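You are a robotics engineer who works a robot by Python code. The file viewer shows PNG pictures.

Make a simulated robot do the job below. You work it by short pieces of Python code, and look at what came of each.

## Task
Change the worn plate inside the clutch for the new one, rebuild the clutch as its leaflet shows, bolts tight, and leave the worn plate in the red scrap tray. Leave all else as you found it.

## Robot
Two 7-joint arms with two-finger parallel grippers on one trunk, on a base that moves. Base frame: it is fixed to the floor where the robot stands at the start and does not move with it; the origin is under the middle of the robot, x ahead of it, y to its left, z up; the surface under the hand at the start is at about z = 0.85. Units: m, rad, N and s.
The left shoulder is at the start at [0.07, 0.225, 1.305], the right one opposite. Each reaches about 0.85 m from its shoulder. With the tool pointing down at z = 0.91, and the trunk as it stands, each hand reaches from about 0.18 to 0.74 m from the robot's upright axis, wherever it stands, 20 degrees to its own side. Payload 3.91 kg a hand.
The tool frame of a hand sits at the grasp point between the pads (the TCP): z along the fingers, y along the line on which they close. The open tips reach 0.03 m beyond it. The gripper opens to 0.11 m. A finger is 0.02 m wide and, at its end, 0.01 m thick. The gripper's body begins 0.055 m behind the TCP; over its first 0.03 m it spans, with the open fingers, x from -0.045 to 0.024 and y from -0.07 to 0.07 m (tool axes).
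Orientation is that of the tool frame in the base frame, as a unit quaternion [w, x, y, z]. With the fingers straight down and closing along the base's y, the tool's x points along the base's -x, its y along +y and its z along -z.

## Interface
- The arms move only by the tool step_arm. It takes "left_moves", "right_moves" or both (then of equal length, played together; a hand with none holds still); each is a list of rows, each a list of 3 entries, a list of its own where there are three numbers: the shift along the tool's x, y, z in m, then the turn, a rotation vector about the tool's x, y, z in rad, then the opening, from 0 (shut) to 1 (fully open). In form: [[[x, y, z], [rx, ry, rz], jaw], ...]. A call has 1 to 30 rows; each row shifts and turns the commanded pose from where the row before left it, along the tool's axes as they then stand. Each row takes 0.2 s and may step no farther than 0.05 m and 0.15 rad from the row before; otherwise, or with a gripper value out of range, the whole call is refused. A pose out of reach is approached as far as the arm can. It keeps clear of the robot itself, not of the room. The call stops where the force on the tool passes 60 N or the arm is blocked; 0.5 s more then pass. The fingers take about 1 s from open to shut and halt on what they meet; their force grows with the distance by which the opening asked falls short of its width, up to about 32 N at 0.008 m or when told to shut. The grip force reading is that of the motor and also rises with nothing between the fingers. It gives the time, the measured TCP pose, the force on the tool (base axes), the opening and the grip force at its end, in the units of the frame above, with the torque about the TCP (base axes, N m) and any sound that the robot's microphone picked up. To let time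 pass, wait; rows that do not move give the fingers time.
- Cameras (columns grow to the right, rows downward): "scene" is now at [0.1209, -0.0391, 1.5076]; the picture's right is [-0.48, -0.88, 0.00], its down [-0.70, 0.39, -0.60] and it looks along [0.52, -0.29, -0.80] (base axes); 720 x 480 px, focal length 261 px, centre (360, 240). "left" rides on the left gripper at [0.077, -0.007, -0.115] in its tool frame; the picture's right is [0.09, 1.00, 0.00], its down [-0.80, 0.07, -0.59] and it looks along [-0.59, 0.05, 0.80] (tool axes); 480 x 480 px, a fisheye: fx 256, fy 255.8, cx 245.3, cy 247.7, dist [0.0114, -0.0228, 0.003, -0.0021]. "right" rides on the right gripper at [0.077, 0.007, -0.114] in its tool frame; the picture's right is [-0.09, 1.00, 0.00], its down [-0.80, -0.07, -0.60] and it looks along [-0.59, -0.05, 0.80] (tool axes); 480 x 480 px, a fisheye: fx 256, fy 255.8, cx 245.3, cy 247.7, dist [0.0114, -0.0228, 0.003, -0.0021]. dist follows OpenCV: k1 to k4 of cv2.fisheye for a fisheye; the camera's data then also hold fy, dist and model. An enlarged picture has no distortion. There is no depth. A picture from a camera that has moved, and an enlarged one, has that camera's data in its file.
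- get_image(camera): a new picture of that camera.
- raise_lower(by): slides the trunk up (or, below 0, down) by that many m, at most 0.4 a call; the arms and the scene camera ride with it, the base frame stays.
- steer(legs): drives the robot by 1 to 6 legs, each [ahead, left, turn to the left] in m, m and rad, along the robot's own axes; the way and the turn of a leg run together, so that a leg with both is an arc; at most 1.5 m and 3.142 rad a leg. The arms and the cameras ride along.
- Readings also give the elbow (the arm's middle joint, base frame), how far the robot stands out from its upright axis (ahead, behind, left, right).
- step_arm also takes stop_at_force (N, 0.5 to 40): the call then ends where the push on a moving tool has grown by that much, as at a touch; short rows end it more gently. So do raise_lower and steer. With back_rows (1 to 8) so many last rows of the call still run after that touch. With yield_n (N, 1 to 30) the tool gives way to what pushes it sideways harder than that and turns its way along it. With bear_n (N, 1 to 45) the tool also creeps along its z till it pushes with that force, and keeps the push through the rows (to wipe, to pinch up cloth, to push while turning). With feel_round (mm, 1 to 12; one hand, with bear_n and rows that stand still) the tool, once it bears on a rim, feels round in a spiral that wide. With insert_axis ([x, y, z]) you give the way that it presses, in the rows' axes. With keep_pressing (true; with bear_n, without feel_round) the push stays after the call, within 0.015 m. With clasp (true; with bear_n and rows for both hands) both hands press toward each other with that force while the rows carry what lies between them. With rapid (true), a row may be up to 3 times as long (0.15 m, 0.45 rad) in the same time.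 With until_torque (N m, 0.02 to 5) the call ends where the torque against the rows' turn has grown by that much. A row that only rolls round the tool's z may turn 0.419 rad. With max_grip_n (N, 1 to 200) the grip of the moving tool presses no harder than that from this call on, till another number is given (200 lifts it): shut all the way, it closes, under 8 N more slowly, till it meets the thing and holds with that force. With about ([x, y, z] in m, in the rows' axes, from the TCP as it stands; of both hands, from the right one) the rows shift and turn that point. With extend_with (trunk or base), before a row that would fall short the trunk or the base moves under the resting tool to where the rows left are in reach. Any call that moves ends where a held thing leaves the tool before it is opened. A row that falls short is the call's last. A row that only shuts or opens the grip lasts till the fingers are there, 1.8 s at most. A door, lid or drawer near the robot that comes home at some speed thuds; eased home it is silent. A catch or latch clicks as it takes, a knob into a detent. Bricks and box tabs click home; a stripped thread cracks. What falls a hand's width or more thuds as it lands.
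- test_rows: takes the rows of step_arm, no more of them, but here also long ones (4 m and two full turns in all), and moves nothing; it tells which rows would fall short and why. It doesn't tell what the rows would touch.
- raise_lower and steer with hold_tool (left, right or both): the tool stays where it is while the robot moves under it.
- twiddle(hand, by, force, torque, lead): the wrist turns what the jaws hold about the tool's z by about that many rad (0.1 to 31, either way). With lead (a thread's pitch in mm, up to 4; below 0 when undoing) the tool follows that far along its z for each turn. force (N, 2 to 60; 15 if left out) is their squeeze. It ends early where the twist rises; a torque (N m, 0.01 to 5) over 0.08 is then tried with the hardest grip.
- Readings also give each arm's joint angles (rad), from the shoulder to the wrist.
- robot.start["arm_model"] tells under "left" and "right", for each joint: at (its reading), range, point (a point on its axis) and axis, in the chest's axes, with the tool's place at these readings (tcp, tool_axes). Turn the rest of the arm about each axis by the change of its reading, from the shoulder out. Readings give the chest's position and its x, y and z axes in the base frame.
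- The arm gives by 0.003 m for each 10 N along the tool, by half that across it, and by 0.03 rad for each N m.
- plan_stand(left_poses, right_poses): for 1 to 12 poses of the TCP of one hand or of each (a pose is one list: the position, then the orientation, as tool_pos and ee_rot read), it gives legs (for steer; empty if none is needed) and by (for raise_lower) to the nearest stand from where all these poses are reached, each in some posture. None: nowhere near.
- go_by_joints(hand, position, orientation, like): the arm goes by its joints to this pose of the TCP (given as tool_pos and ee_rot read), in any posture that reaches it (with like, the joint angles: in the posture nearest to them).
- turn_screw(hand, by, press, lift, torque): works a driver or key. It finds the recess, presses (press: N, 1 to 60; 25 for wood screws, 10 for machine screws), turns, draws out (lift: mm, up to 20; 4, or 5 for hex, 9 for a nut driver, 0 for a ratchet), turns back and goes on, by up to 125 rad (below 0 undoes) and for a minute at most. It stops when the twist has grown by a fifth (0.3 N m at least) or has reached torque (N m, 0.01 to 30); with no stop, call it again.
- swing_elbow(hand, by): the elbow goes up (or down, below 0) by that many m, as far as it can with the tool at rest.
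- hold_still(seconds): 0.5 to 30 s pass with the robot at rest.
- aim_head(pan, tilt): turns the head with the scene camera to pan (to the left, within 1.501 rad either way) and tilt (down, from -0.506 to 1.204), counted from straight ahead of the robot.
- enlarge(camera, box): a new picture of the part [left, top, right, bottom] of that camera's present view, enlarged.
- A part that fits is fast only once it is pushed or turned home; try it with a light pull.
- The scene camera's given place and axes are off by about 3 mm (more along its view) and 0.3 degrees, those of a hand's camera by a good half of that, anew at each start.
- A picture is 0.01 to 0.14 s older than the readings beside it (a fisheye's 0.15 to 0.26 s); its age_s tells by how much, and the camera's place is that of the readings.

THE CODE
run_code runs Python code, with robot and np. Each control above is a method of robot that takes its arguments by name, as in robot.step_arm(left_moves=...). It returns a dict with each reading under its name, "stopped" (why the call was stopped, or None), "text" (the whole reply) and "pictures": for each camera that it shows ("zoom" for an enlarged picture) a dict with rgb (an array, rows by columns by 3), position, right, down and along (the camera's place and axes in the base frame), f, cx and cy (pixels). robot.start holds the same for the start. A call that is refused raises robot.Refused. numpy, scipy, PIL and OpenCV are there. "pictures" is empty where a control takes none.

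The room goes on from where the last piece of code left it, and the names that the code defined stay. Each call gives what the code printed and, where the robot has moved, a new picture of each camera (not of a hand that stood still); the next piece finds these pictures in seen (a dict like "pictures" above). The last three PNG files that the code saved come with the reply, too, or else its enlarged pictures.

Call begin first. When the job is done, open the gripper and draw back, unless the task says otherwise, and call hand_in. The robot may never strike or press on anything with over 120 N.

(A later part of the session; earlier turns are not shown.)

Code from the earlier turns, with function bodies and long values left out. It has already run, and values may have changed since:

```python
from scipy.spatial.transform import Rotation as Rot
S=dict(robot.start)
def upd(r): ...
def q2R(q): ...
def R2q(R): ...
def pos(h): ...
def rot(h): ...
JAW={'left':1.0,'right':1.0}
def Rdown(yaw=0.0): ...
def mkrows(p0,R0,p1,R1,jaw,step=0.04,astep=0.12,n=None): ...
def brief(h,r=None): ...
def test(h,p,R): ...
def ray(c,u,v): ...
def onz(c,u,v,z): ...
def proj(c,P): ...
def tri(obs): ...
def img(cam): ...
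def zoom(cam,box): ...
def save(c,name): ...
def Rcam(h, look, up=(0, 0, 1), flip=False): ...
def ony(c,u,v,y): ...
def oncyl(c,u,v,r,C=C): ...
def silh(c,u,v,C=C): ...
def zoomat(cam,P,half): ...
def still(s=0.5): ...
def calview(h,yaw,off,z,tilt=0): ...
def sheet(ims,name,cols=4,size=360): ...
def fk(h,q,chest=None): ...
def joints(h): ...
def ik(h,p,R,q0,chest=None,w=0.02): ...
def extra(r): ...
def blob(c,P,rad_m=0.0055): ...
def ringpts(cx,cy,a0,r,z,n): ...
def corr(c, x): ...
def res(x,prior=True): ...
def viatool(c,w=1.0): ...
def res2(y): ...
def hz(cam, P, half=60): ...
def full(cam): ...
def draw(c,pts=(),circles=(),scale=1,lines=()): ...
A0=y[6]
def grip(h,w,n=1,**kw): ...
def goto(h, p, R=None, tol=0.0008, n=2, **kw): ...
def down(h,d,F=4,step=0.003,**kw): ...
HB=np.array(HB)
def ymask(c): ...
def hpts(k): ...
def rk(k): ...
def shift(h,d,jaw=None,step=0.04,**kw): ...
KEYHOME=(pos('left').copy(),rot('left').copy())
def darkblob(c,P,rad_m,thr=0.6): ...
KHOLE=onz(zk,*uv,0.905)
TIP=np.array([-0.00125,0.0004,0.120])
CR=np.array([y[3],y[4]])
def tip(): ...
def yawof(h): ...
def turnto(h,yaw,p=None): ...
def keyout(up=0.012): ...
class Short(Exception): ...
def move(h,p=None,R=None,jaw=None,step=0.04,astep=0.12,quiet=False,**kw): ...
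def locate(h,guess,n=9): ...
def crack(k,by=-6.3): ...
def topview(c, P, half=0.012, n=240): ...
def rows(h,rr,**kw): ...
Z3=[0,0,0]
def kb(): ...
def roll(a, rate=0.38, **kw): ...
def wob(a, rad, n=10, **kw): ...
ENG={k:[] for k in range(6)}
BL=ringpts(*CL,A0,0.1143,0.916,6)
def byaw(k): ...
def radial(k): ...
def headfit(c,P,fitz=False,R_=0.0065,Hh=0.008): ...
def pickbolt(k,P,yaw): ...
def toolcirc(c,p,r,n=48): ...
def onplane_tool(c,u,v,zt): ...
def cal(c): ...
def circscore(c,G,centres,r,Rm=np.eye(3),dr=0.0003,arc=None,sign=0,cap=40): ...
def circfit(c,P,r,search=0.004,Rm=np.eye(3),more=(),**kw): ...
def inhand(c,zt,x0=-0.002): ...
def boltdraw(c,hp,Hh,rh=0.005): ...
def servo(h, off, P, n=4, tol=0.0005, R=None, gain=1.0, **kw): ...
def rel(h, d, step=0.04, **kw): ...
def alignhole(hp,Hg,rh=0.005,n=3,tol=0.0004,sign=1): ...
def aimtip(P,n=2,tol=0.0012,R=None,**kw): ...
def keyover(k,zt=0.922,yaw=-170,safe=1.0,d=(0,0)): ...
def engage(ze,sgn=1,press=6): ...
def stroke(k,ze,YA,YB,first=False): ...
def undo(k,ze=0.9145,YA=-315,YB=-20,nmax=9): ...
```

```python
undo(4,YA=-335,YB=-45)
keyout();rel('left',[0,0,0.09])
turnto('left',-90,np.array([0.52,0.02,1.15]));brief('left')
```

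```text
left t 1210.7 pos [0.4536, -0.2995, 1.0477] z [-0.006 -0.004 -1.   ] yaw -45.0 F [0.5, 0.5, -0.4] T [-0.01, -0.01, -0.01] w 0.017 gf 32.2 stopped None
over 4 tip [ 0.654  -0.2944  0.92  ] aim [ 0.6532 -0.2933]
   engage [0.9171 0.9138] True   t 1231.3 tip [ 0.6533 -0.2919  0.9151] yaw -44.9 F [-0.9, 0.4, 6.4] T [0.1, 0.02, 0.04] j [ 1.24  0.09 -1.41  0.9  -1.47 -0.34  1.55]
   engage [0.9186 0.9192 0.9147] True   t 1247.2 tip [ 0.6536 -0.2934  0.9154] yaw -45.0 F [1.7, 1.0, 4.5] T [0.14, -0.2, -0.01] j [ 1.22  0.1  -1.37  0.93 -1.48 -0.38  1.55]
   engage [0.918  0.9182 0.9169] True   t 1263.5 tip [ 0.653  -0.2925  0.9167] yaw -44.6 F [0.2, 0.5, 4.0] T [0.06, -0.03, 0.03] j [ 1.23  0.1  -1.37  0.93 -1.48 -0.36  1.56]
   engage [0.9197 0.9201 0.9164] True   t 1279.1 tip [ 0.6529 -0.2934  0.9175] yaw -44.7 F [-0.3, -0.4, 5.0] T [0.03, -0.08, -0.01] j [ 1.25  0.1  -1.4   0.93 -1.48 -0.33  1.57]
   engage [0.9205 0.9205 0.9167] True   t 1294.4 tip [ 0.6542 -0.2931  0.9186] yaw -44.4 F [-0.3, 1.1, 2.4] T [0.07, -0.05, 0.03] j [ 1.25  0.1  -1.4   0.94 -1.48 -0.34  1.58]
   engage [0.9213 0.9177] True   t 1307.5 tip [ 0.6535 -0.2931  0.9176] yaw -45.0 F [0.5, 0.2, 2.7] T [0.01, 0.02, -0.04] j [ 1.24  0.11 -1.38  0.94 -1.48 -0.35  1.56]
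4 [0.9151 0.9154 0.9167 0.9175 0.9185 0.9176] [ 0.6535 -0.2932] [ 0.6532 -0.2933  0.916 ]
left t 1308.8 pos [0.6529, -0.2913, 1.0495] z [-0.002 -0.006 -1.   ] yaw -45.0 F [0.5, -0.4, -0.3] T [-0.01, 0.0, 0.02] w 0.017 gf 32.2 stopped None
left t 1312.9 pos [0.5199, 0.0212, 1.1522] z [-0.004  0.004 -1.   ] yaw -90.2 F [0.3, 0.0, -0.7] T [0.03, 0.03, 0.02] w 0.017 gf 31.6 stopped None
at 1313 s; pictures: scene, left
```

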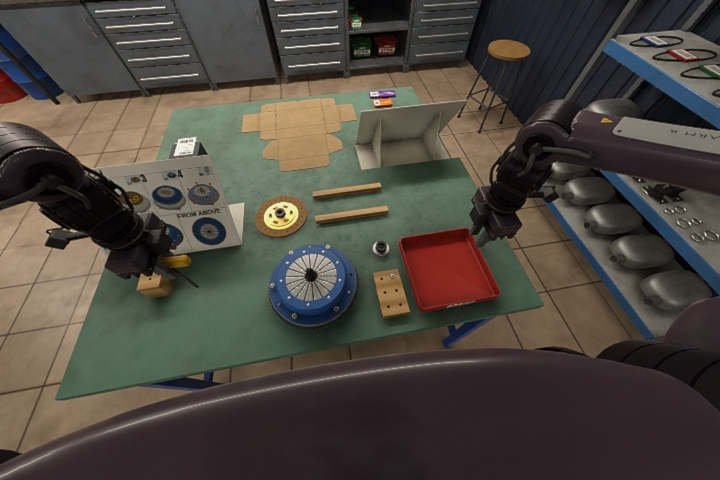

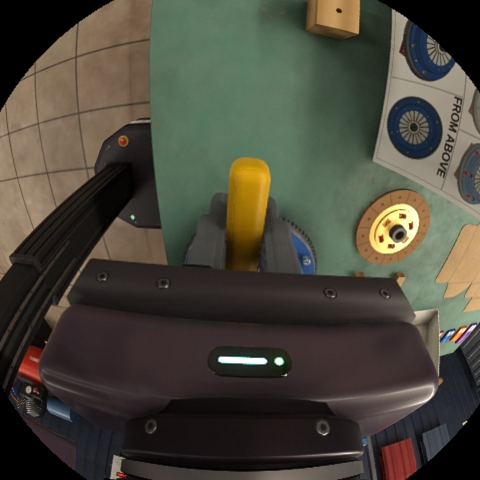

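```python
r=upd(robot.steer(legs=[[0.0,0.16,0.0]]));print(S['robot x, y, heading'],r['stopped'])
r=upd(robot.raise_lower(by=-0.02))
def seehead(P):
    still();c=hz('right',P,40)
    a0=np.arctan2(c['tR'][1,0],c['tR'][0,0])
    Q,sc=circfit(c,P,0.0064,0.005,more=[(0,0.0038,dict(cap=25)),(-0.008,0.0065,dict(cap=15,arc=a0+np.linspace(-1.2,1.2,20)))],cap=25)
    return c,Q,sc
def headdraw(c,Q): return draw(c,[],[(Q,0.0065),(Q-[0,0,0.008],0.0065)])
def takebolt(P,yaw,zt=0.0235,xo=-0.002,safe=1.05):
    R=Rdown(np.radians(yaw));off=np.array([xo,0,zt]);P=np.array(P,float);p=P-R@off;ims=[]
    if pos('right')[2]<safe-0.003: rel('right',[0,0,safe-pos('right')[2]])
    JAW['right']=0.026/0.11
    turnto('right',yaw,np.array([p[0],p[1],safe]))
    move('right',p+[0,0,0.028],R,quiet=True)
    c,Q,sc=seehead(P);e=Q-(c['tp']+c['tR']@off);print('   head',Q.round(4),'sc %.0f'%sc,(e*1000).round(1))
    if sc<35: save(headdraw(c,Q),'s.png');raise Short('head not seen')
    rel('right',[e[0],e[1],e[2]+0.012])
    c,Q,sc=seehead(Q);e=Q-(c['tp']+c['tR']@off);print('   head',Q.round(4),'sc %.0f'%sc,(e*1000).round(1));ims.append(headdraw(c,Q))
    if sc<35 or np.linalg.norm(e[:2])>0.004: save(ims[0],'s.png');raise Short('head not seen')
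    r=rel('right',e,step=0.002,stop_at_force=4)
    grip('right',0.0,max_grip_n=15);still();brief('right')
    if not 0.011<S['right_gripper_width']<0.0135: raise Short('grip')
    zg=pos('right')[2]-P[2]
    r=rel('right',[0,0,0.020],step=0.002,stop_at_force=6)
    if r['stopped']: brief('right');raise Short('bolt holds')
    rel('right',[0,0,0.015]);still()
    if not 0.011<S['right_gripper_width']<0.0135: raise Short('lost')
    return ims,0.5*(zg+zt)
def putbolt(Hg,yaw,zt,rh=0.005,depth=0.014,safe=1.05,sign=1,release=True):
    R=Rdown(np.radians(yaw));Hg=np.array(Hg,float)
    if pos('right')[2]<safe-0.003: rel('right',[0,0,safe-pos('right')[2]])
    p=Hg-R@np.array([-0.002,0,zt+0.022])
    turnto('right',yaw,np.array([p[0],p[1],safe]))
    move('right',p+[0,0,0.016],R,quiet=True);still()
    c=hz('right',pos('right')+[0,0,-0.045],40);hp,sc=inhand(c,zt)
    a0=np.arctan2(c['tR'][1,0],c['tR'][0,0])
    Hh,sc2=circfit(c,Hg,rh,0.005,sign=sign,arc=a0+np.linspace(-2,2,50));e=Hh-(c['tp']+c['tR']@(hp+[0,0,0.022]))
    print('   inhand',(hp*1000).round(1),'sc %.0f'%sc,'hole',Hh.round(4),'sc %.0f'%sc2,(e*1000).round(1));ims=[boltdraw(c,hp,Hh,rh)]
    if sc<30 or sc2<10: save(ims[0],'s.png');raise Short('not seen')
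    rel('right',e+[0,0,0.004])
    c,Hh,e=alignhole(hp,Hh,rh,n=4,tol=0.0006,sign=sign);ims.append(boltdraw(c,hp,Hh,rh))
    z0=pos('right')[2]
    r=rel('right',[0,0,e[2]-depth-0.004],step=0.0015,stop_at_force=3);brief('right')
    sunk=z0-pos('right')[2]+e[2];print('   sunk %.4f'%sunk)
    ims.append(hz('right',pos('right')+[0,0,-0.03],40)['rgb'])
    if sunk<depth-0.004: sheet(ims,'s.png',3,480);raise Short('not in')
    if release: grip('right',0.024);rel('right',[0,0,0.02],step=0.01)
    return ims
BR=ringpts(*CR,A0,0.1145,0.9228,6)
ims,zt=takebolt(BR[4],byaw(4))
ims+=putbolt(HB[1],92,zt)
sheet(ims,'s.png',4,360)
```

```text
[0.1007, -0.1559, 0.009] None
   head [ 0.6543 -0.2932  0.9228] sc 63 [ -0.1   0.7 -27.2]
   head [ 0.6537 -0.2934  0.9228] sc 61 [ -0.    0.4 -12.5]
right t 1325.1 pos [0.6541, -0.2937, 0.9469] z [-0.005  0.003 -1.   ] yaw 151.9 F [-0.7, -0.5, 0.7] T [-0.03, 0.03, -0.02] w 0.0124 gf 12.1 stopped None
   inhand [-2.9 -0.4 23.8] sc 55 hole [ 0.5012 -0.4837  0.87  ] sc 40 [ -1.1  -0.3 -15.8]
   hole err [ 0.   0.1 -4.1] score 29
   >> stopped in row 13 (right hand): the force on the tool changed by as much as was asked; the commanded pose now lies on the row's line, as far along as the tool got
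right t 1339.0 pos [0.5022, -0.488, 0.9024] z [ 0.001 -0.001 -1.   ] yaw 91.9 F [-1.0, 0.5, -0.4] T [0.0, 0.05, 0.01] w 0.0123 gf 15.5 stopped stopped in row 13 (right hand): the force on the tool changed by as much as was asked; the commanded pose now lies on the row's line, as far along as the tool got
   sunk 0.0134
at 1341 s; pictures: scene, right, left, s.png
```

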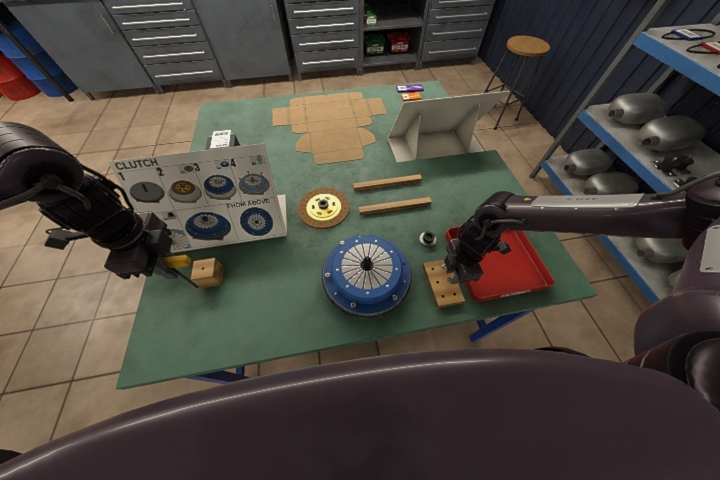

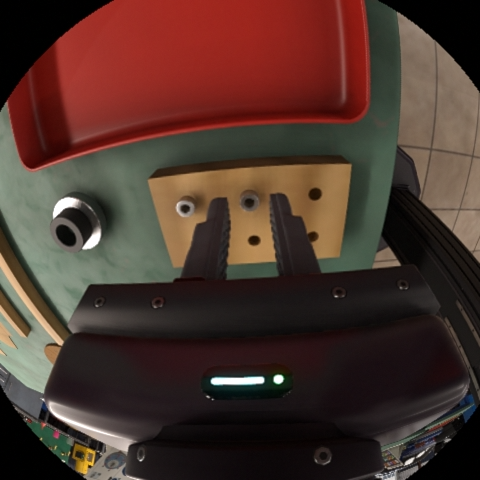

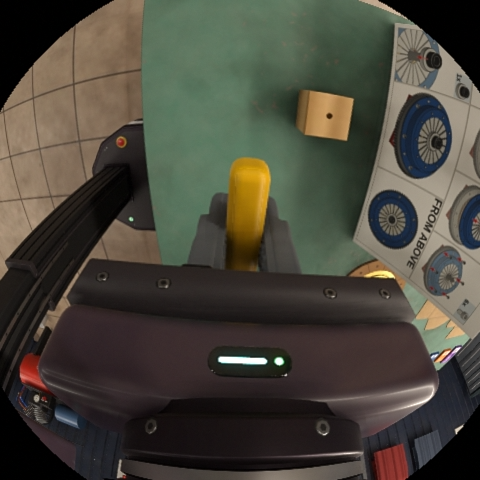

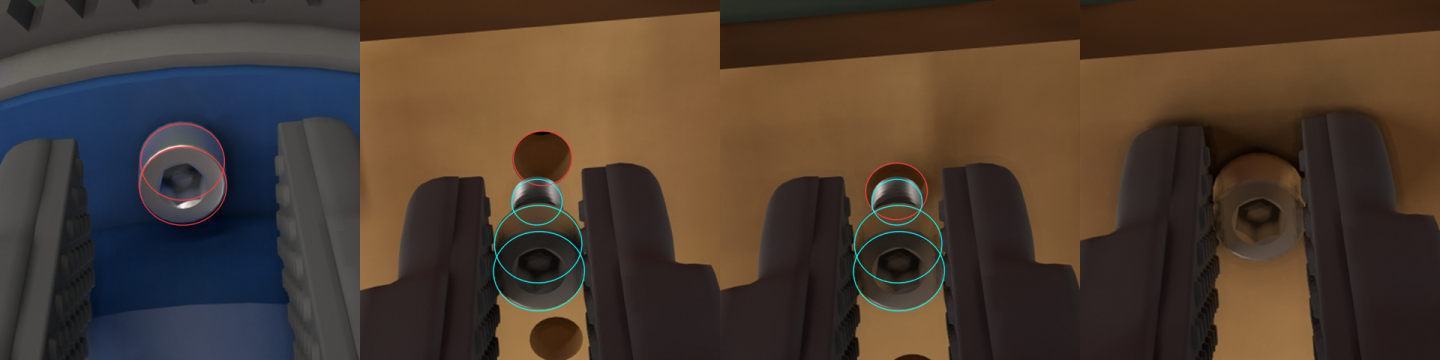

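```python
out=[]
for k,j in((2,2),(5,3)):
    ims,zt=takebolt(BR[k],byaw(k));ims+=putbolt(HB[j],92,zt);out+=ims
sheet(out,'s.png',4,300)
```

```text
head [ 0.4553 -0.2994  0.9228] sc 61 [  0.1   0.7 -26.6]
   head [ 0.4555 -0.2997  0.9228] sc 60 [  1.2  -0.  -12.7]
right t 1351.8 pos [0.454, -0.3014, 0.9472] z [ 0.001  0.004 -1.   ] yaw 31.8 F [0.1, -0.5, 2.6] T [-0.01, -0.01, -0.01] w 0.0122 gf 11.5 stopped None
   inhand [-0.5 -0.5 24. ] sc 55 hole [ 0.4568 -0.4846  0.87  ] sc 40 [  0.4   2.1 -15.6]
   hole err [ 0.2 -0.5 -3.9] score 36
   >> stopped in row 12 (right hand): the force on the tool changed by as much as was asked; the commanded pose now lies on the row's line, as far along as the tool got
right t 1365.4 pos [0.4563, -0.4859, 0.9059] z [ 0.001 -0.001 -1.   ] yaw 91.9 F [-0.3, -1.0, -0.8] T [-0.05, 0.0, -0.02] w 0.011 gf 15.9 stopped stopped in row 12 (right hand): the force on the tool changed by as much as was asked; the commanded pose now lies on the row's line, as far along as the tool got
   sunk 0.0100
   head [ 0.6497 -0.1786  0.9228] sc 61 [ -0.1   2.4 -26.7]
   head [ 0.6496 -0.1793  0.9228] sc 61 [ -0.1  -0.2 -11.5]
right t 1378.6 pos [0.6502, -0.1774, 0.9466] z [ 0.002 -0.006 -1.   ] yaw -148.3 F [1.9, -2.8, 1.0] T [-0.03, -0.06, -0.02] w 0.0121 gf 12.0 stopped None
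   inhand [-2.7 -0.5 23.6] sc 54 hole [ 0.5448 -0.4468  0.87  ] sc 40 [ -1.9  -2.4 -13.1]
   hole err [-0.2  0.6 -7. ] score 34
   >> stopped in row 14 (right hand): the force on the tool changed by as much as was asked; the commanded pose now lies on the row's line, as far along as the tool got
right t 1393.2 pos [0.5445, -0.4489, 0.9044] z [ 0.001 -0.001 -1.   ] yaw 91.9 F [0.5, -0.2, -0.1] T [-0.01, 0.01, 0.02] w 0.012 gf 15.7 stopped stopped in row 14 (right hand): the force on the tool changed by as much as was asked; the commanded pose now lies on the row's line, as far along as the tool got
   sunk 0.0113
at 1395 s; pictures: scene, right, s.png
```

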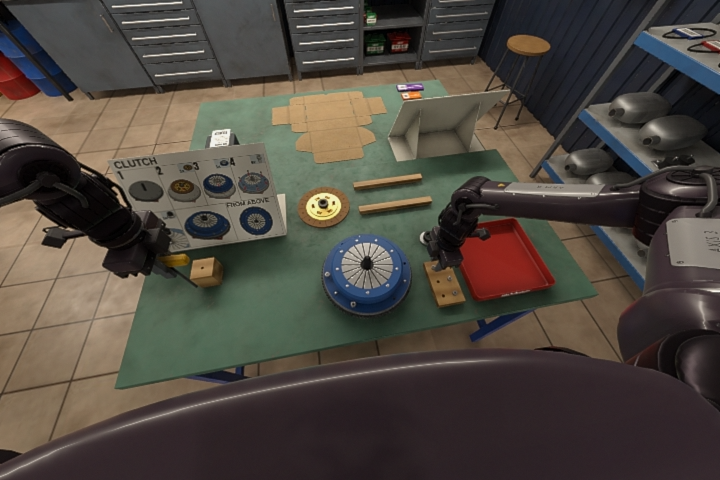

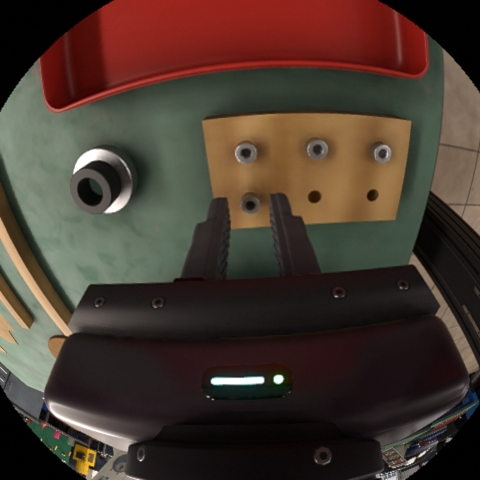

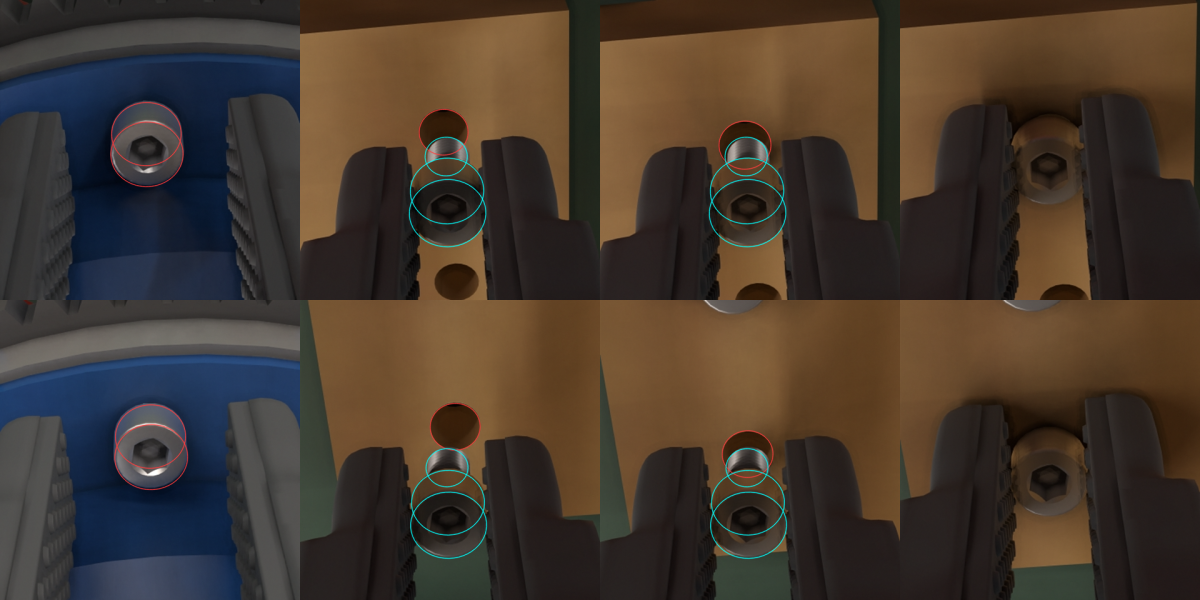

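```python
ims,zt=takebolt(BR[0],byaw(0),zt=0.022);ims+=putbolt(HB[4],92,zt)
sheet(ims,'s.png',4,300)
rel('right',[0,0,0.12])
for yw in(-28,):
    test('right',[*BR[1][:2],1.05],Rdown(np.radians(yw)));test('right',[*BR[1][:2],0.945],Rdown(np.radians(yw)))
```

```text
head [ 0.5488 -0.124   0.9228] sc 63 [  0.5   1.7 -25.4]
   head [ 0.5488 -0.125   0.9228] sc 63 [ -0.7  -0.8 -13.8]
right t 1409.0 pos [0.5481, -0.1235, 0.9457] z [ 0.004 -0.004 -1.   ] yaw -88.1 F [0.2, -1.8, 0.6] T [-0.05, 0.01, -0.02] w 0.012 gf 13.1 stopped None
   inhand [-1.5 -0.5 22.5] sc 54 hole [ 0.4999 -0.4472  0.87  ] sc 40 [ -0.3   2.5 -16.2]
   hole err [ 0.2  0.1 -3.9] score 30
   >> stopped in row 12 (right hand): the force on the tool changed by as much as was asked; the commanded pose now lies on the row's line, as far along as the tool got
right t 1424.7 pos [0.5011, -0.4494, 0.9032] z [ 0.004  0.001 -1.   ] yaw 91.9 F [-0.3, 0.2, -0.4] T [-0.02, 0.01, 0.0] w 0.012 gf 12.8 stopped stopped in row 12 (right hand): the force on the tool changed by as much as was asked; the commanded pose now lies on the row's line, as far along as the tool got
   sunk 0.0112
right hand would fall short: row 1 (row 1: joint 5, 7 at its end (1 is at the shoulder); short by 0.059 m and 0.454 rad; another posture of the arm reaches the last pose; with extend_with the robot looks for a place from which the rows are in reach)
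right hand would fall short: row 1 (row 1: joint 5, 7 at its end (1 is at the shoulder); short by 0.032 m and 0.244 rad; another posture of the arm reaches the last pose; with extend_with the robot looks for a place from which the rows are in reach)
at 1427 s; pictures: scene, right, s.png
```

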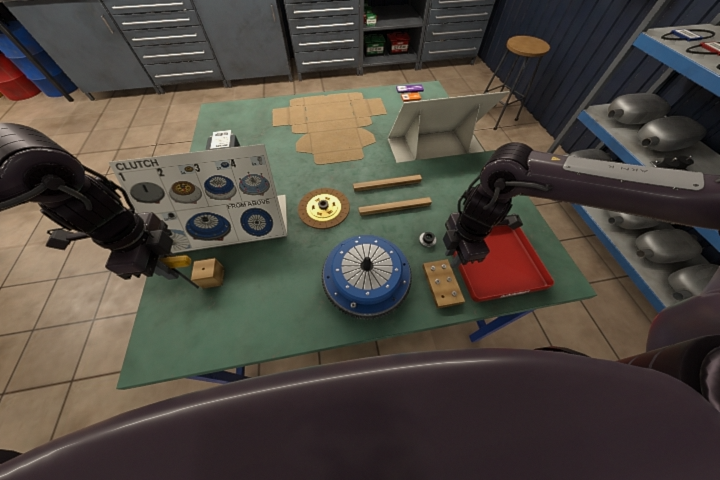

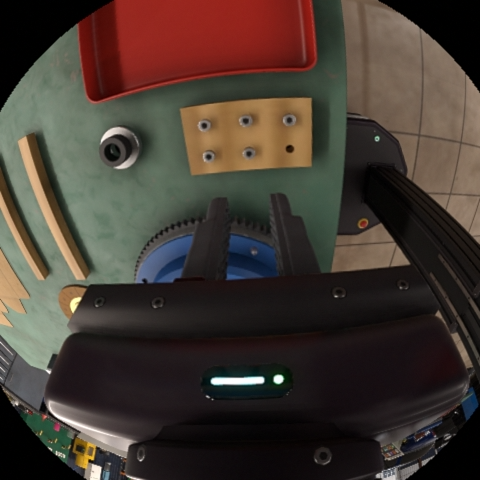

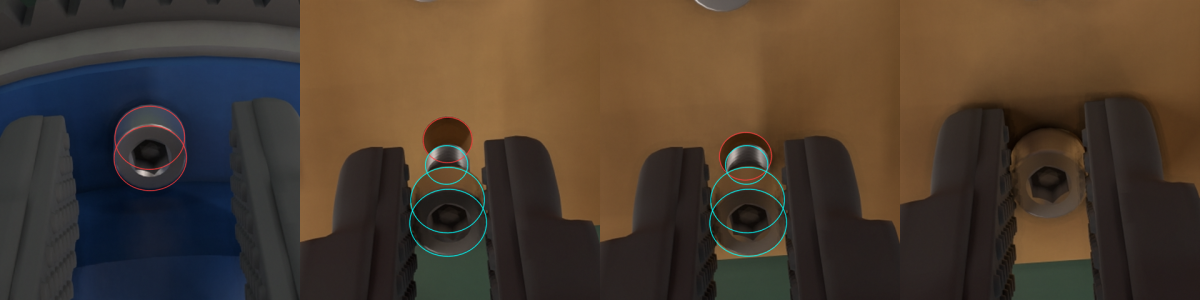

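```python
def testpath(h,wps):
    rr=[];p0=pos(h);R0=rot(h)
    for p,R in wps:
        rr+=mkrows(p0,R0,p,R,JAW[h],n=1);p0=np.array(p);R0=R
    print(robot.test_rows(**{h+'_moves':rr})['text'])
Rd=lambda a:Rdown(np.radians(a))
testpath('right',[([0.48,-0.30,1.05],Rd(210)),([*BR[1][:2],1.05],Rd(332)),([*BR[1][:2],0.944],Rd(332))])
```

```text
every row is in reach
at 1427 s; pictures: scene
```

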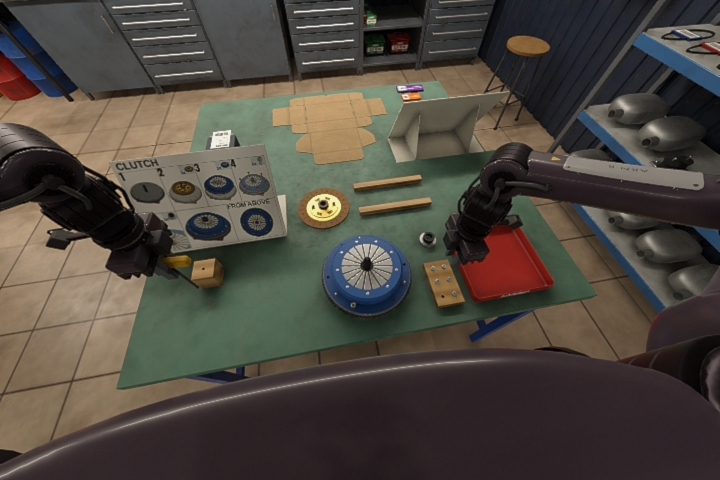

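```python
ims,zt=takebolt(BR[1],byaw(1),zt=0.022);ims+=putbolt(HB[5],92,zt)
rel('right',[0,0,0.13])
# key back: look at the hole, then hover
r=move('left',[0.626,0.228,1.10],KEYHOME[1]);still()
c=hz('left',KHOLE,40);KH,sc=circfit(c,KHOLE,0.0044,0.005,sign=1);print(KH,sc,KHOLE,KEYHOME[0]+KEYHOME[1]@TIP)
ims.append(draw(c,[],[(KH,0.0044)]))
sheet(ims,'s.png',5,290)
```

```text
head [ 0.452  -0.1849  0.9228] sc 63 [  0.2   0.2 -26.4]
   head [ 0.452  -0.1869  0.9228] sc 61 [ -0.2  -0.4 -13.1]
right t 1441.1 pos [0.4502, -0.1858, 0.9463] z [-0.003 -0.005 -1.   ] yaw -27.9 F [-0.3, 0.6, 0.0] T [0.0, 0.0, -0.02] w 0.0119 gf 12.5 stopped None
   inhand [-1.9 -0.5 22.8] sc 52 hole [ 0.4549 -0.4495  0.87  ] sc 40 [ -1.    0.4 -14.2]
   hole err [ 0.6  0.5 -5.6] score 31
   hole err [-0.9 -1.  -5.5] score 34
   hole err [ 0.4  0.3 -5.3] score 32
   >> stopped in row 14 (right hand): the force on the tool changed by as much as was asked; the commanded pose now lies on the row's line, as far along as the tool got
right t 1461.1 pos [0.4543, -0.4512, 0.9031] z [ 0.006 -0.006 -1.   ] yaw 92.1 F [0.1, 0.1, -0.6] T [0.02, 0.01, 0.01] w 0.0119 gf 12.5 stopped stopped in row 14 (right hand): the force on the tool changed by as much as was asked; the commanded pose now lies on the row's line, as far along as the tool got
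   sunk 0.0117
left t 1466.2 pos [0.6283, 0.228, 1.0993] z [ 0.    -0.006 -1.   ] yaw -87.7 F [-0.2, 0.0, -0.4] T [0.03, -0.01, -0.04] w 0.017 gf 32.3 stopped None
[0.62649596 0.23140304 0.905     ] 39.630424 [0.62623554 0.23140304 0.905     ] [0.62689521 0.23233421 0.85570567]
at 1467 s; pictures: scene, right, left, s.png
```

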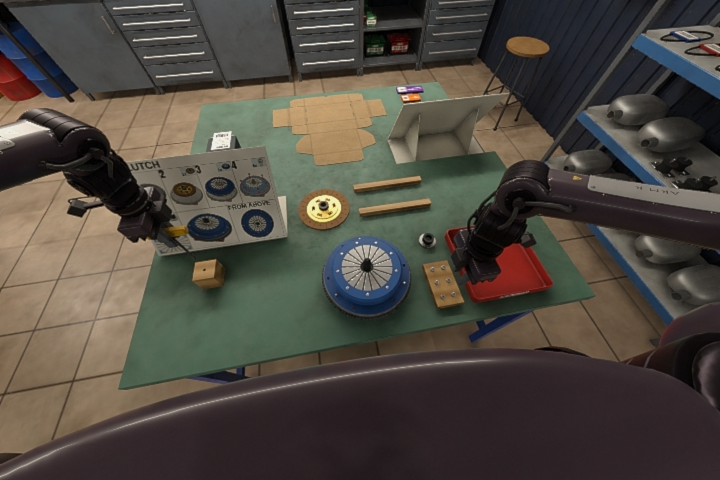

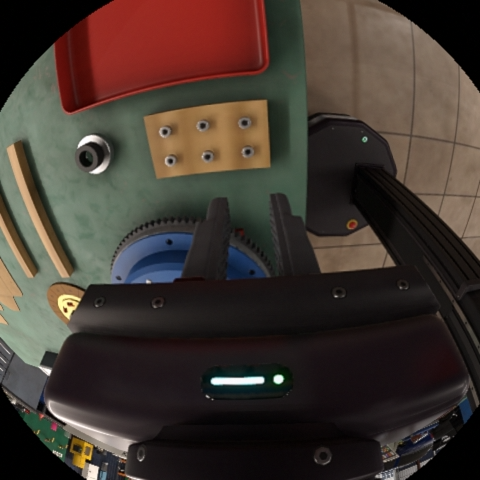

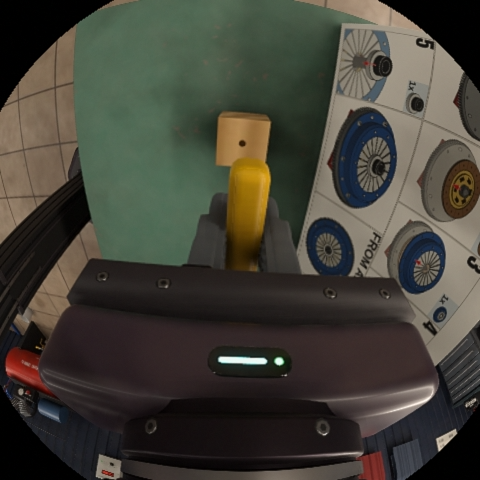

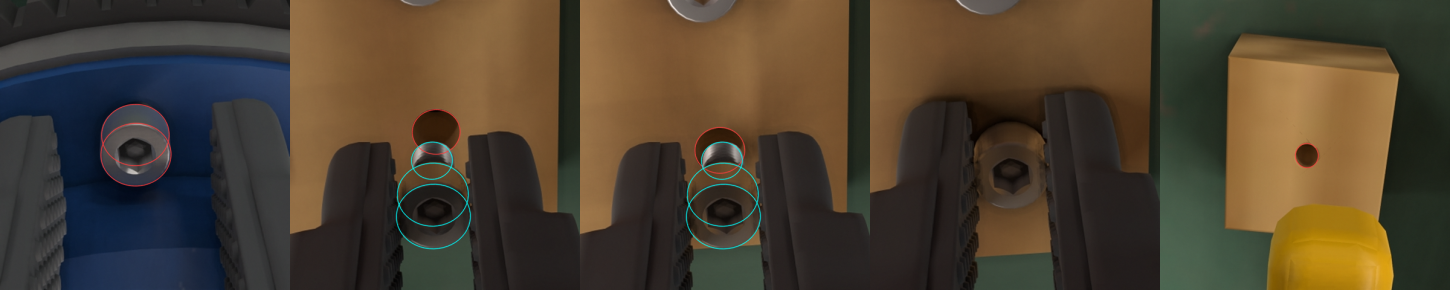

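```python
KT=np.array([0.6265,0.2318,0.912])
e=KT-tip();rel('left',e);print(tip())
r=rel('left',[0,0,-0.016],step=0.002,stop_at_force=3);print(tip(),S['left_force'])
z=hz('scene',KT,40)
```

```text
[0.62416933 0.23194889 0.91241486]
[0.62722891 0.2334612  0.89540707] [-0.8, 2.0, -0.6]
at 1470 s; pictures: scene, left, 998_zoom.png
```

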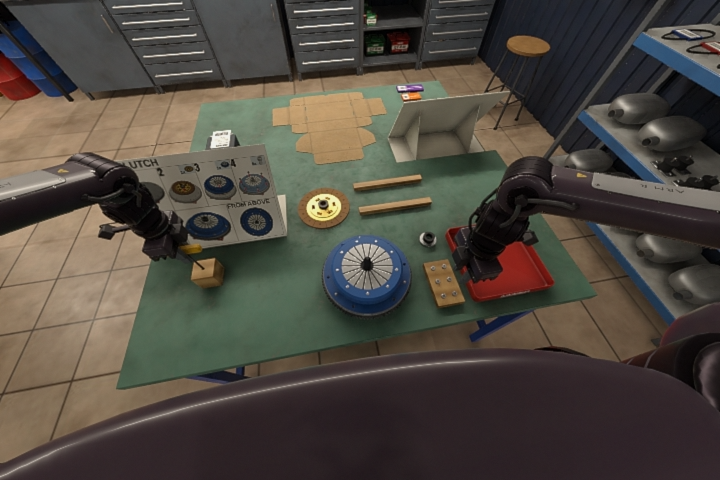

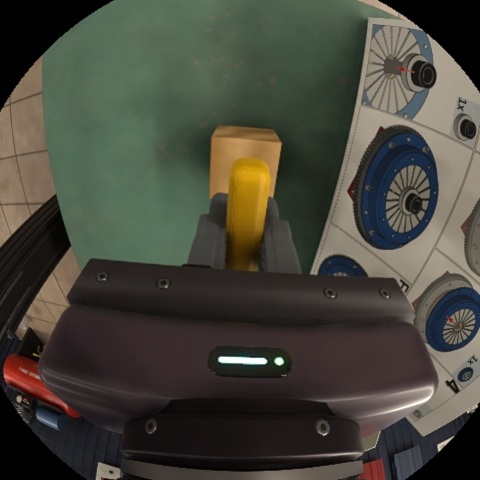

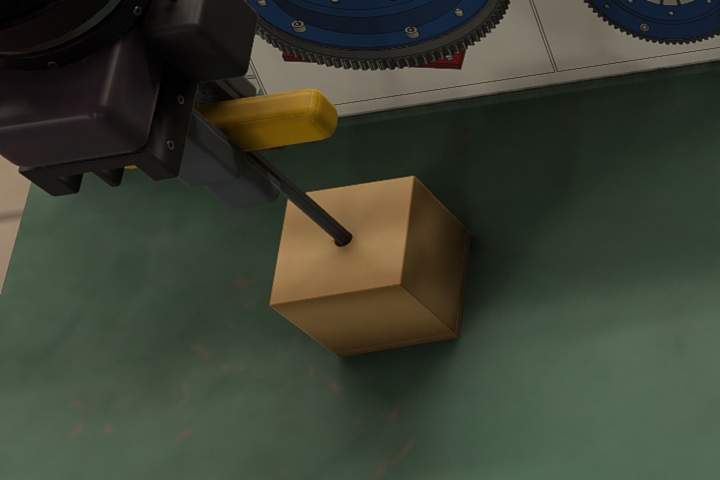

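```python
r=rel('left',[0,0,-0.044],step=0.003,stop_at_force=4);print(tip(),S['left_force'])
KEY2=(pos('left').copy(),rot('left').copy())
grip('left',0.05);rel('left',[0,0,0.10],step=0.02)
r=move('left',[0.55,0.05,1.10],Rd(-88))
r=upd(robot.steer(legs=[[0.0,0.055,-0.009]]));print(S['robot x, y, heading'],r['stopped'])
CC=np.array([0.5526,-0.2395]);U=radial(0);WO=0.07
DY=np.sqrt(0.102**2-(WO/2)**2)+0.01;print(DY)
JAW['left']=JAW['right']=WO/0.11
grip('right',WO,max_grip_n=200)
pl=np.array([*CC,0])+U*(DY+0.008);pr=np.array([*CC,0])-U*(DY+0.008)
r=move('left',pl+[0,0,1.03],Rd(-88.1));r=move('right',pr+[0,0,1.03],Rd(91.9))
r=move('left',pl+[0,0,0.985],Rd(-88.1));r=move('right',pr+[0,0,0.985],Rd(91.9))
for h,s_ in(('left',1),('right',-1)):
    testpath(h,[(pos(h)+[0,0,0.07],rot(h)),(pos(h)+[-0.035,0.29,0.07],rot(h)),(pos(h)+[-0.035,0.29,-0.10],rot(h))])
```

```text
>> stopped in row 15 (left hand): the force on the tool changed by as much as was asked; the commanded pose now lies on the row's line, as far along as the tool got
[0.62672891 0.2321612  0.85590707] [-1.8, 1.3, -0.4]
left t 1478.0 pos [0.5478, 0.0506, 1.0981] z [ 0.003 -0.003 -1.   ] yaw -87.7 F [-0.2, -0.2, 0.4] T [0.0, -0.01, 0.0] w 0.0501 gf 0.0 stopped None
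[0.1013, -0.1001, 0.001] None
0.10580709785814409
left t 1482.9 pos [0.5488, -0.1267, 1.0316] z [-0.004  0.004 -1.   ] yaw -88.2 F [0.0, -0.7, 0.1] T [0.01, 0.02, 0.0] w 0.0698 gf 0.1 stopped None
right t 1484.0 pos [0.5579, -0.3521, 1.0292] z [ 0.    -0.003 -1.   ] yaw 92.1 F [1.0, 0.0, -0.2] T [0.0, 0.01, 0.03] w 0.0695 gf 0.0 stopped None
left t 1485.0 pos [0.548, -0.1259, 0.9839] z [ 0.001 -0.001 -1.   ] yaw -87.9 F [-0.3, 0.0, 0.3] T [-0.02, -0.04, 0.03] w 0.0698 gf 0.0 stopped None
right t 1486.4 pos [0.5554, -0.351, 0.9853] z [-0.     0.003 -1.   ] yaw 91.8 F [-0.6, -0.2, 0.5] T [0.03, -0.02, 0.0] w 0.0695 gf 0.0 stopped None
every row is in reach
right hand would fall short: row 2, 3 (row 2: the arm would meet the other arm; short by 0.15 m and 0.0 rad; the last pose is in reach with the trunk moved by -0.5 m; with extend_with the robot looks for a place from which the rows are in reach)
at 1486 s; pictures: scene, right, left
```

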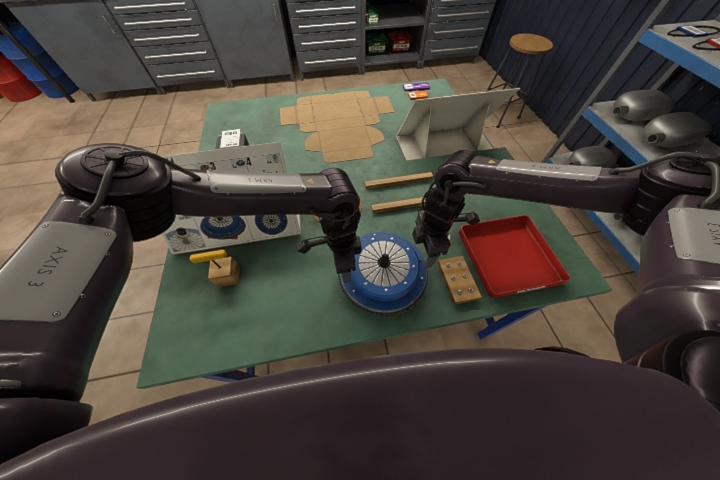

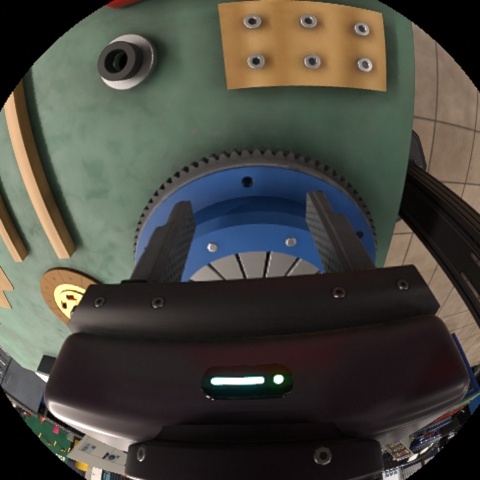

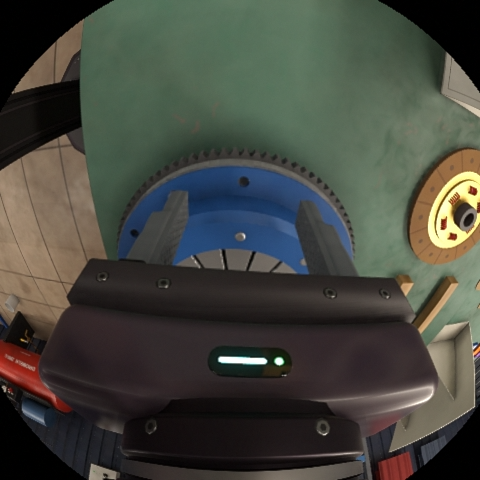

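```python
def both_rows(d,n):
    return {h+'_moves':[[[float(v) for v in rot(h).T@np.array(d)/n],[0,0,0],JAW[h]]]*n for h in('left','right')}
def cat(*a): return {k:sum([x[k] for x in a],[]) for k in a[0]}
print(robot.test_rows(**cat(both_rows([0,0,0.065],2),both_rows([-0.035,0.29,0],8),both_rows([0,0,-0.165],5)))['text'])
for h in('left','right'):
    rel(h,[0,0,0.952-pos(h)[2]],step=0.005,stop_at_force=4)
    r=rel(h,[0,0,-0.016],step=0.0015,stop_at_force=3);brief(h)
    rel(h,[0,0,0.003])
still();brief('left');brief('right')
zl=hz('left',pos('left')+[0,0,-0.03],85);zr=hz('right',pos('right')+[0,0,-0.03],85)
sheet([zl,zr],'s.png',2,640)
```

```text
every row is in reach
   >> stopped in row 11 (left hand): the force on the tool changed by as much as was asked; the commanded pose now lies on the row's line, as far along as the tool got
left t 1490.9 pos [0.549, -0.1252, 0.94] z [ 0.001 -0.001 -1.   ] yaw -87.9 F [0.1, -0.1, -0.1] T [0.01, 0.0, -0.02] w 0.0698 gf 0.1 stopped stopped in row 11 (left hand): the force on the tool changed by as much as was asked; the commanded pose now lies on the row's line, as far along as the tool got
   >> stopped in row 10 (right hand): the force on the tool changed by as much as was asked; the commanded pose now lies on the row's line, as far along as the tool got
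right t 1496.3 pos [0.5568, -0.3523, 0.9394] z [-0.     0.003 -1.   ] yaw 91.8 F [0.1, -0.5, -0.7] T [0.0, -0.01, 0.0] w 0.0695 gf 0.1 stopped stopped in row 10 (right hand): the force on the tool changed by as much as was asked; the commanded pose now lies on the row's line, as far along as the tool got
left t 1497.3 pos [0.5485, -0.1255, 0.9438] z [ 0.001 -0.001 -1.   ] yaw -87.9 F [-0.1, -0.1, -0.1] T [-0.03, -0.01, 0.0] w 0.0698 gf 0.0 stopped None
right t 1497.3 pos [0.5549, -0.3522, 0.9436] z [-0.     0.003 -1.   ] yaw 91.8 F [-0.1, 0.8, -0.5] T [0.0, -0.01, -0.03] w 0.0695 gf 0.1 stopped None
at 1497 s; pictures: scene, right, left, s.png
```

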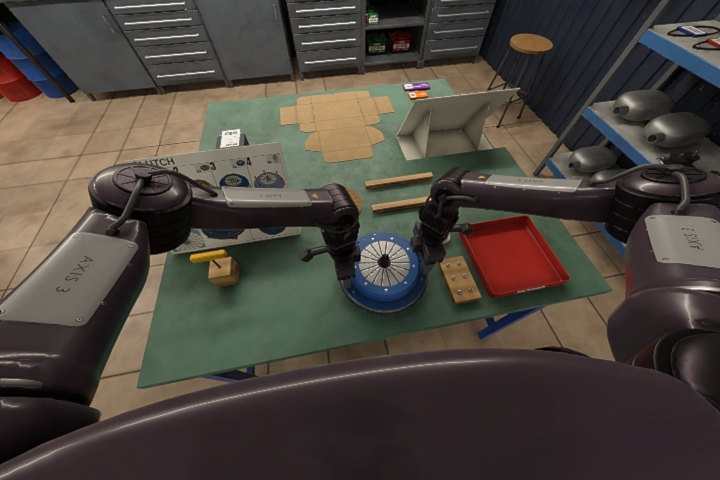

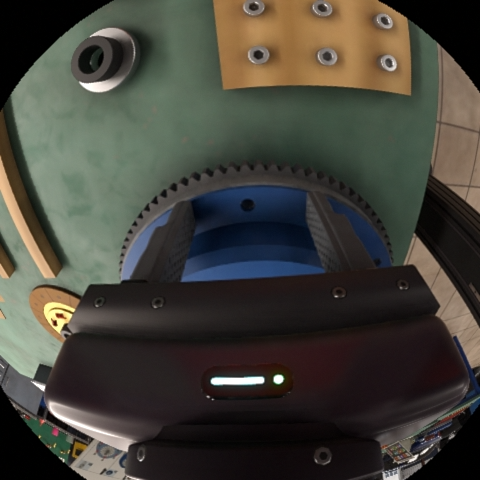

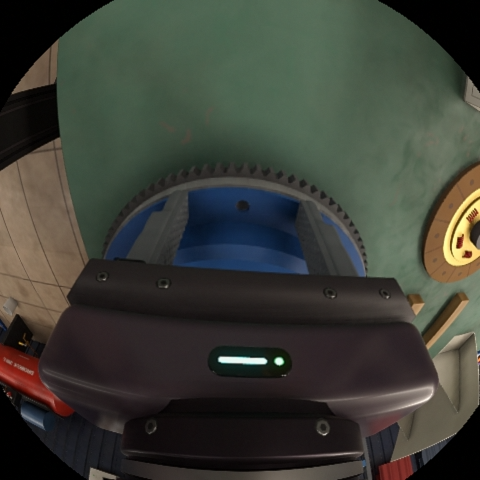

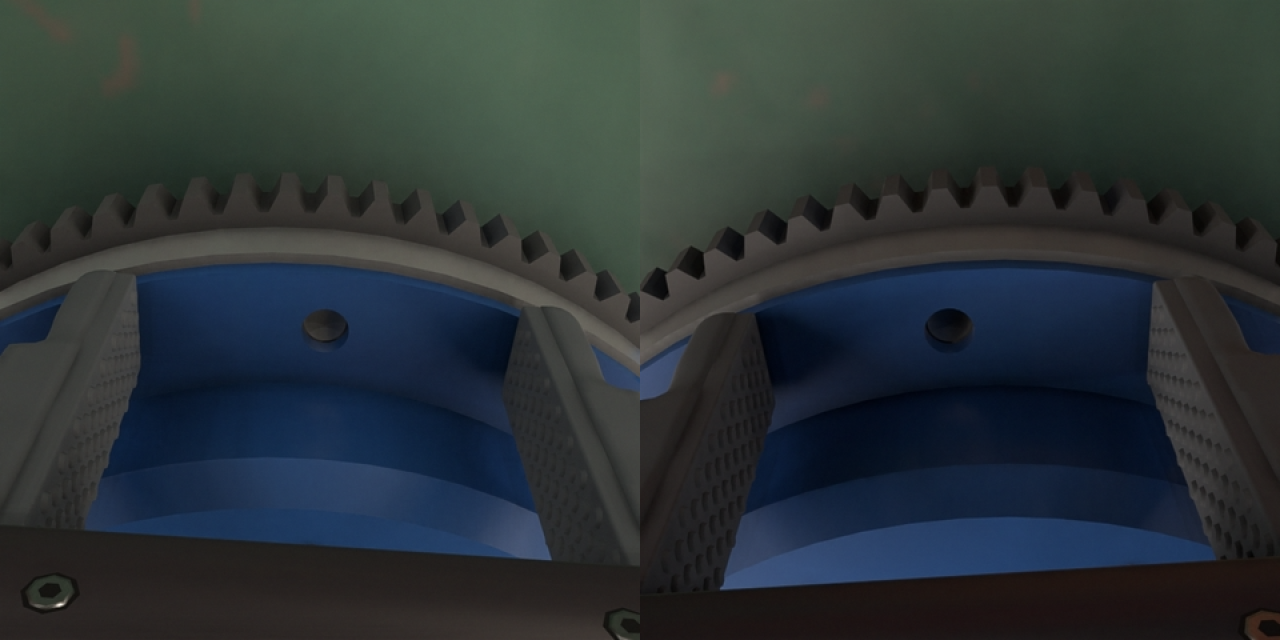

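```python
for h,s_ in(('left',-1),('right',1)):
    r=rel(h,U*s_*0.012,step=0.001,stop_at_force=3);brief(h)
def clasp(d,n,F=28,yaw=0.0,tail=0,tilt=(0,0),**kw):
    mid=(pos('left')+pos('right'))/2+[0,0,-0.02]
    kwargs={}
    for h in('left','right'):
        R=rot(h);rr=[];rv=np.array([tilt[0],tilt[1],yaw])/n
        for i in range(n):
            rr.append([[float(v) for v in R.T@np.array(d,float)/n],[float(v) for v in R.T@rv],JAW[h]]);R=Rot.from_rotvec(rv).as_matrix()@R
        kwargs[h+'_moves']=rr+[[[0,0,0],[0,0,0],JAW[h]]]*tail
    r=upd(robot.step_arm(**kwargs,bear_n=F,clasp=True,about=[float(v) for v in rot('right').T@(mid-pos('right'))],**kw));extra(r)
    brief('left');brief('right');print('   sum F',(np.array(S['left_force'])+S['right_force']).round(1),'gap %.4f'%np.linalg.norm(pos('left')-pos('right')),'mid',((pos('left')+pos('right'))/2).round(4))
    return r
r=clasp([0,0,0],10)
```

```text
>> stopped in row 12 (left hand): the force on the tool changed by as much as was asked; the commanded pose now lies on the row's line, as far along as the tool got
left t 1500.4 pos [0.5495, -0.134, 0.9436] z [ 0.001  0.001 -1.   ] yaw -87.9 F [0.1, 0.9, 0.4] T [0.0, -0.01, -0.02] w 0.0699 gf 0.3 stopped stopped in row 12 (left hand): the force on the tool changed by as much as was asked; the commanded pose now lies on the row's line, as far along as the tool got
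   >> stopped in row 11 (right hand): the force on the tool changed by as much as was asked; the commanded pose now lies on the row's line, as far along as the tool got
right t 1503.1 pos [0.555, -0.3445, 0.9431] z [ 0.001  0.001 -1.   ] yaw 91.8 F [0.1, -2.4, -0.6] T [-0.06, 0.01, 0.02] w 0.0695 gf 0.2 stopped stopped in row 11 (right hand): the force on the tool changed by as much as was asked; the commanded pose now lies on the row's line, as far along as the tool got
left t 1505.3 pos [0.5498, -0.1344, 0.9438] z [-0.002  0.024 -1.   ] yaw -88.4 F [-4.0, 27.2, 4.9] T [0.11, 0.11, -0.37] w 0.0702 gf 0.6 stopped None
right t 1505.3 pos [0.5549, -0.3443, 0.9433] z [ 0.002 -0.021 -1.   ] yaw 91.6 F [2.8, -28.5, 2.6] T [-0.12, -0.05, 0.37] w 0.0694 gf 0.1 stopped None
   sum F [-1.2 -1.3  7.5] gap 0.2100 mid [ 0.5523 -0.2394  0.9436]
at 1505 s; pictures: scene, right, left
```

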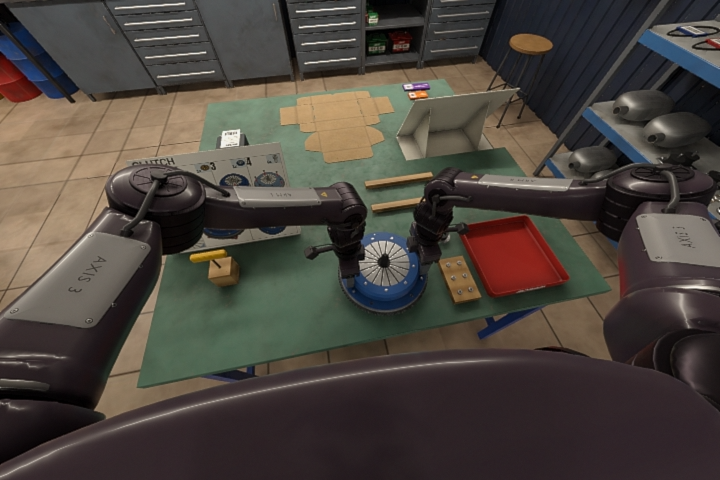

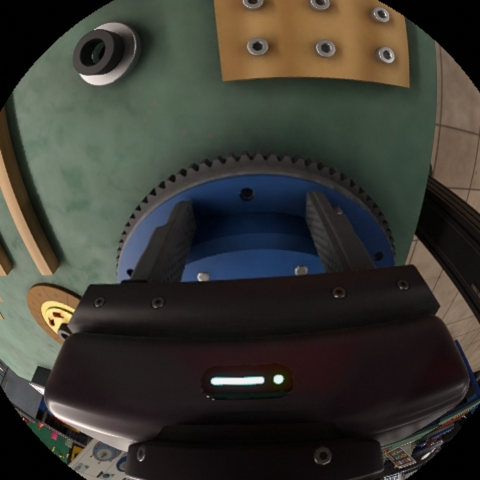

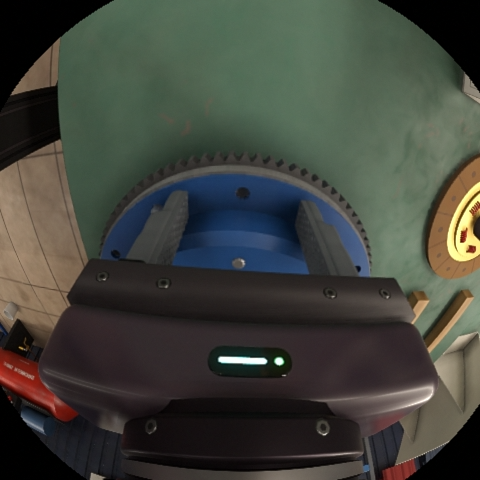

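```python
def holetool(h,zt=None):
    # the flange hole between the fingers, in the tool frame
    c=hz(h,pos(h)+rot(h)@np.array([0.009,0,0.033]),40)
    P,sc=circfit(c,c['tp']+c['tR']@np.array([0.009,0,0.0335]),0.0046,0.006,c['tR'],sign=1)
    return c,c['tR'].T@(P-c['tp']),sc,P
ref={h:holetool(h) for h in('left','right')};print({h:(ref[h][1].round(4),ref[h][2]) for h in ref})
r=clasp([0,0,0.007],7,tail=4)
now={h:holetool(h) for h in('left','right')};print({h:(now[h][1].round(4),now[h][2]) for h in now})
sheet([ref['left'][0],ref['right'][0],now['left'][0],now['right'][0]],'s.png',4,360)
```

```text
{'left': (array([ 0.0101, -0.0005,  0.0335]), np.float32(11.743528)), 'right': (array([ 0.0088, -0.0013,  0.0335]), np.float32(20.84939))}
left t 1507.7 pos [0.55, -0.1343, 0.944] z [-0.     0.031 -1.   ] yaw -88.5 F [-3.5, 27.6, -8.4] T [0.27, -0.04, -0.46] w 0.0704 gf 1.5 stopped None
right t 1507.7 pos [0.5542, -0.3436, 0.9439] z [-0.002 -0.028 -1.   ] yaw 91.5 F [2.5, -28.8, -10.8] T [-0.31, -0.07, 0.15] w 0.0697 gf 1.3 stopped None
   sum F [ -1.   -1.2 -19.2] gap 0.2093 mid [ 0.5521 -0.239   0.944 ]
{'left': (array([ 0.01  , -0.0007,  0.0335]), np.float32(10.309117)), 'right': (array([ 0.0091, -0.0018,  0.0335]), np.float32(18.908857))}
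at 1508 s; pictures: scene, s.png
```

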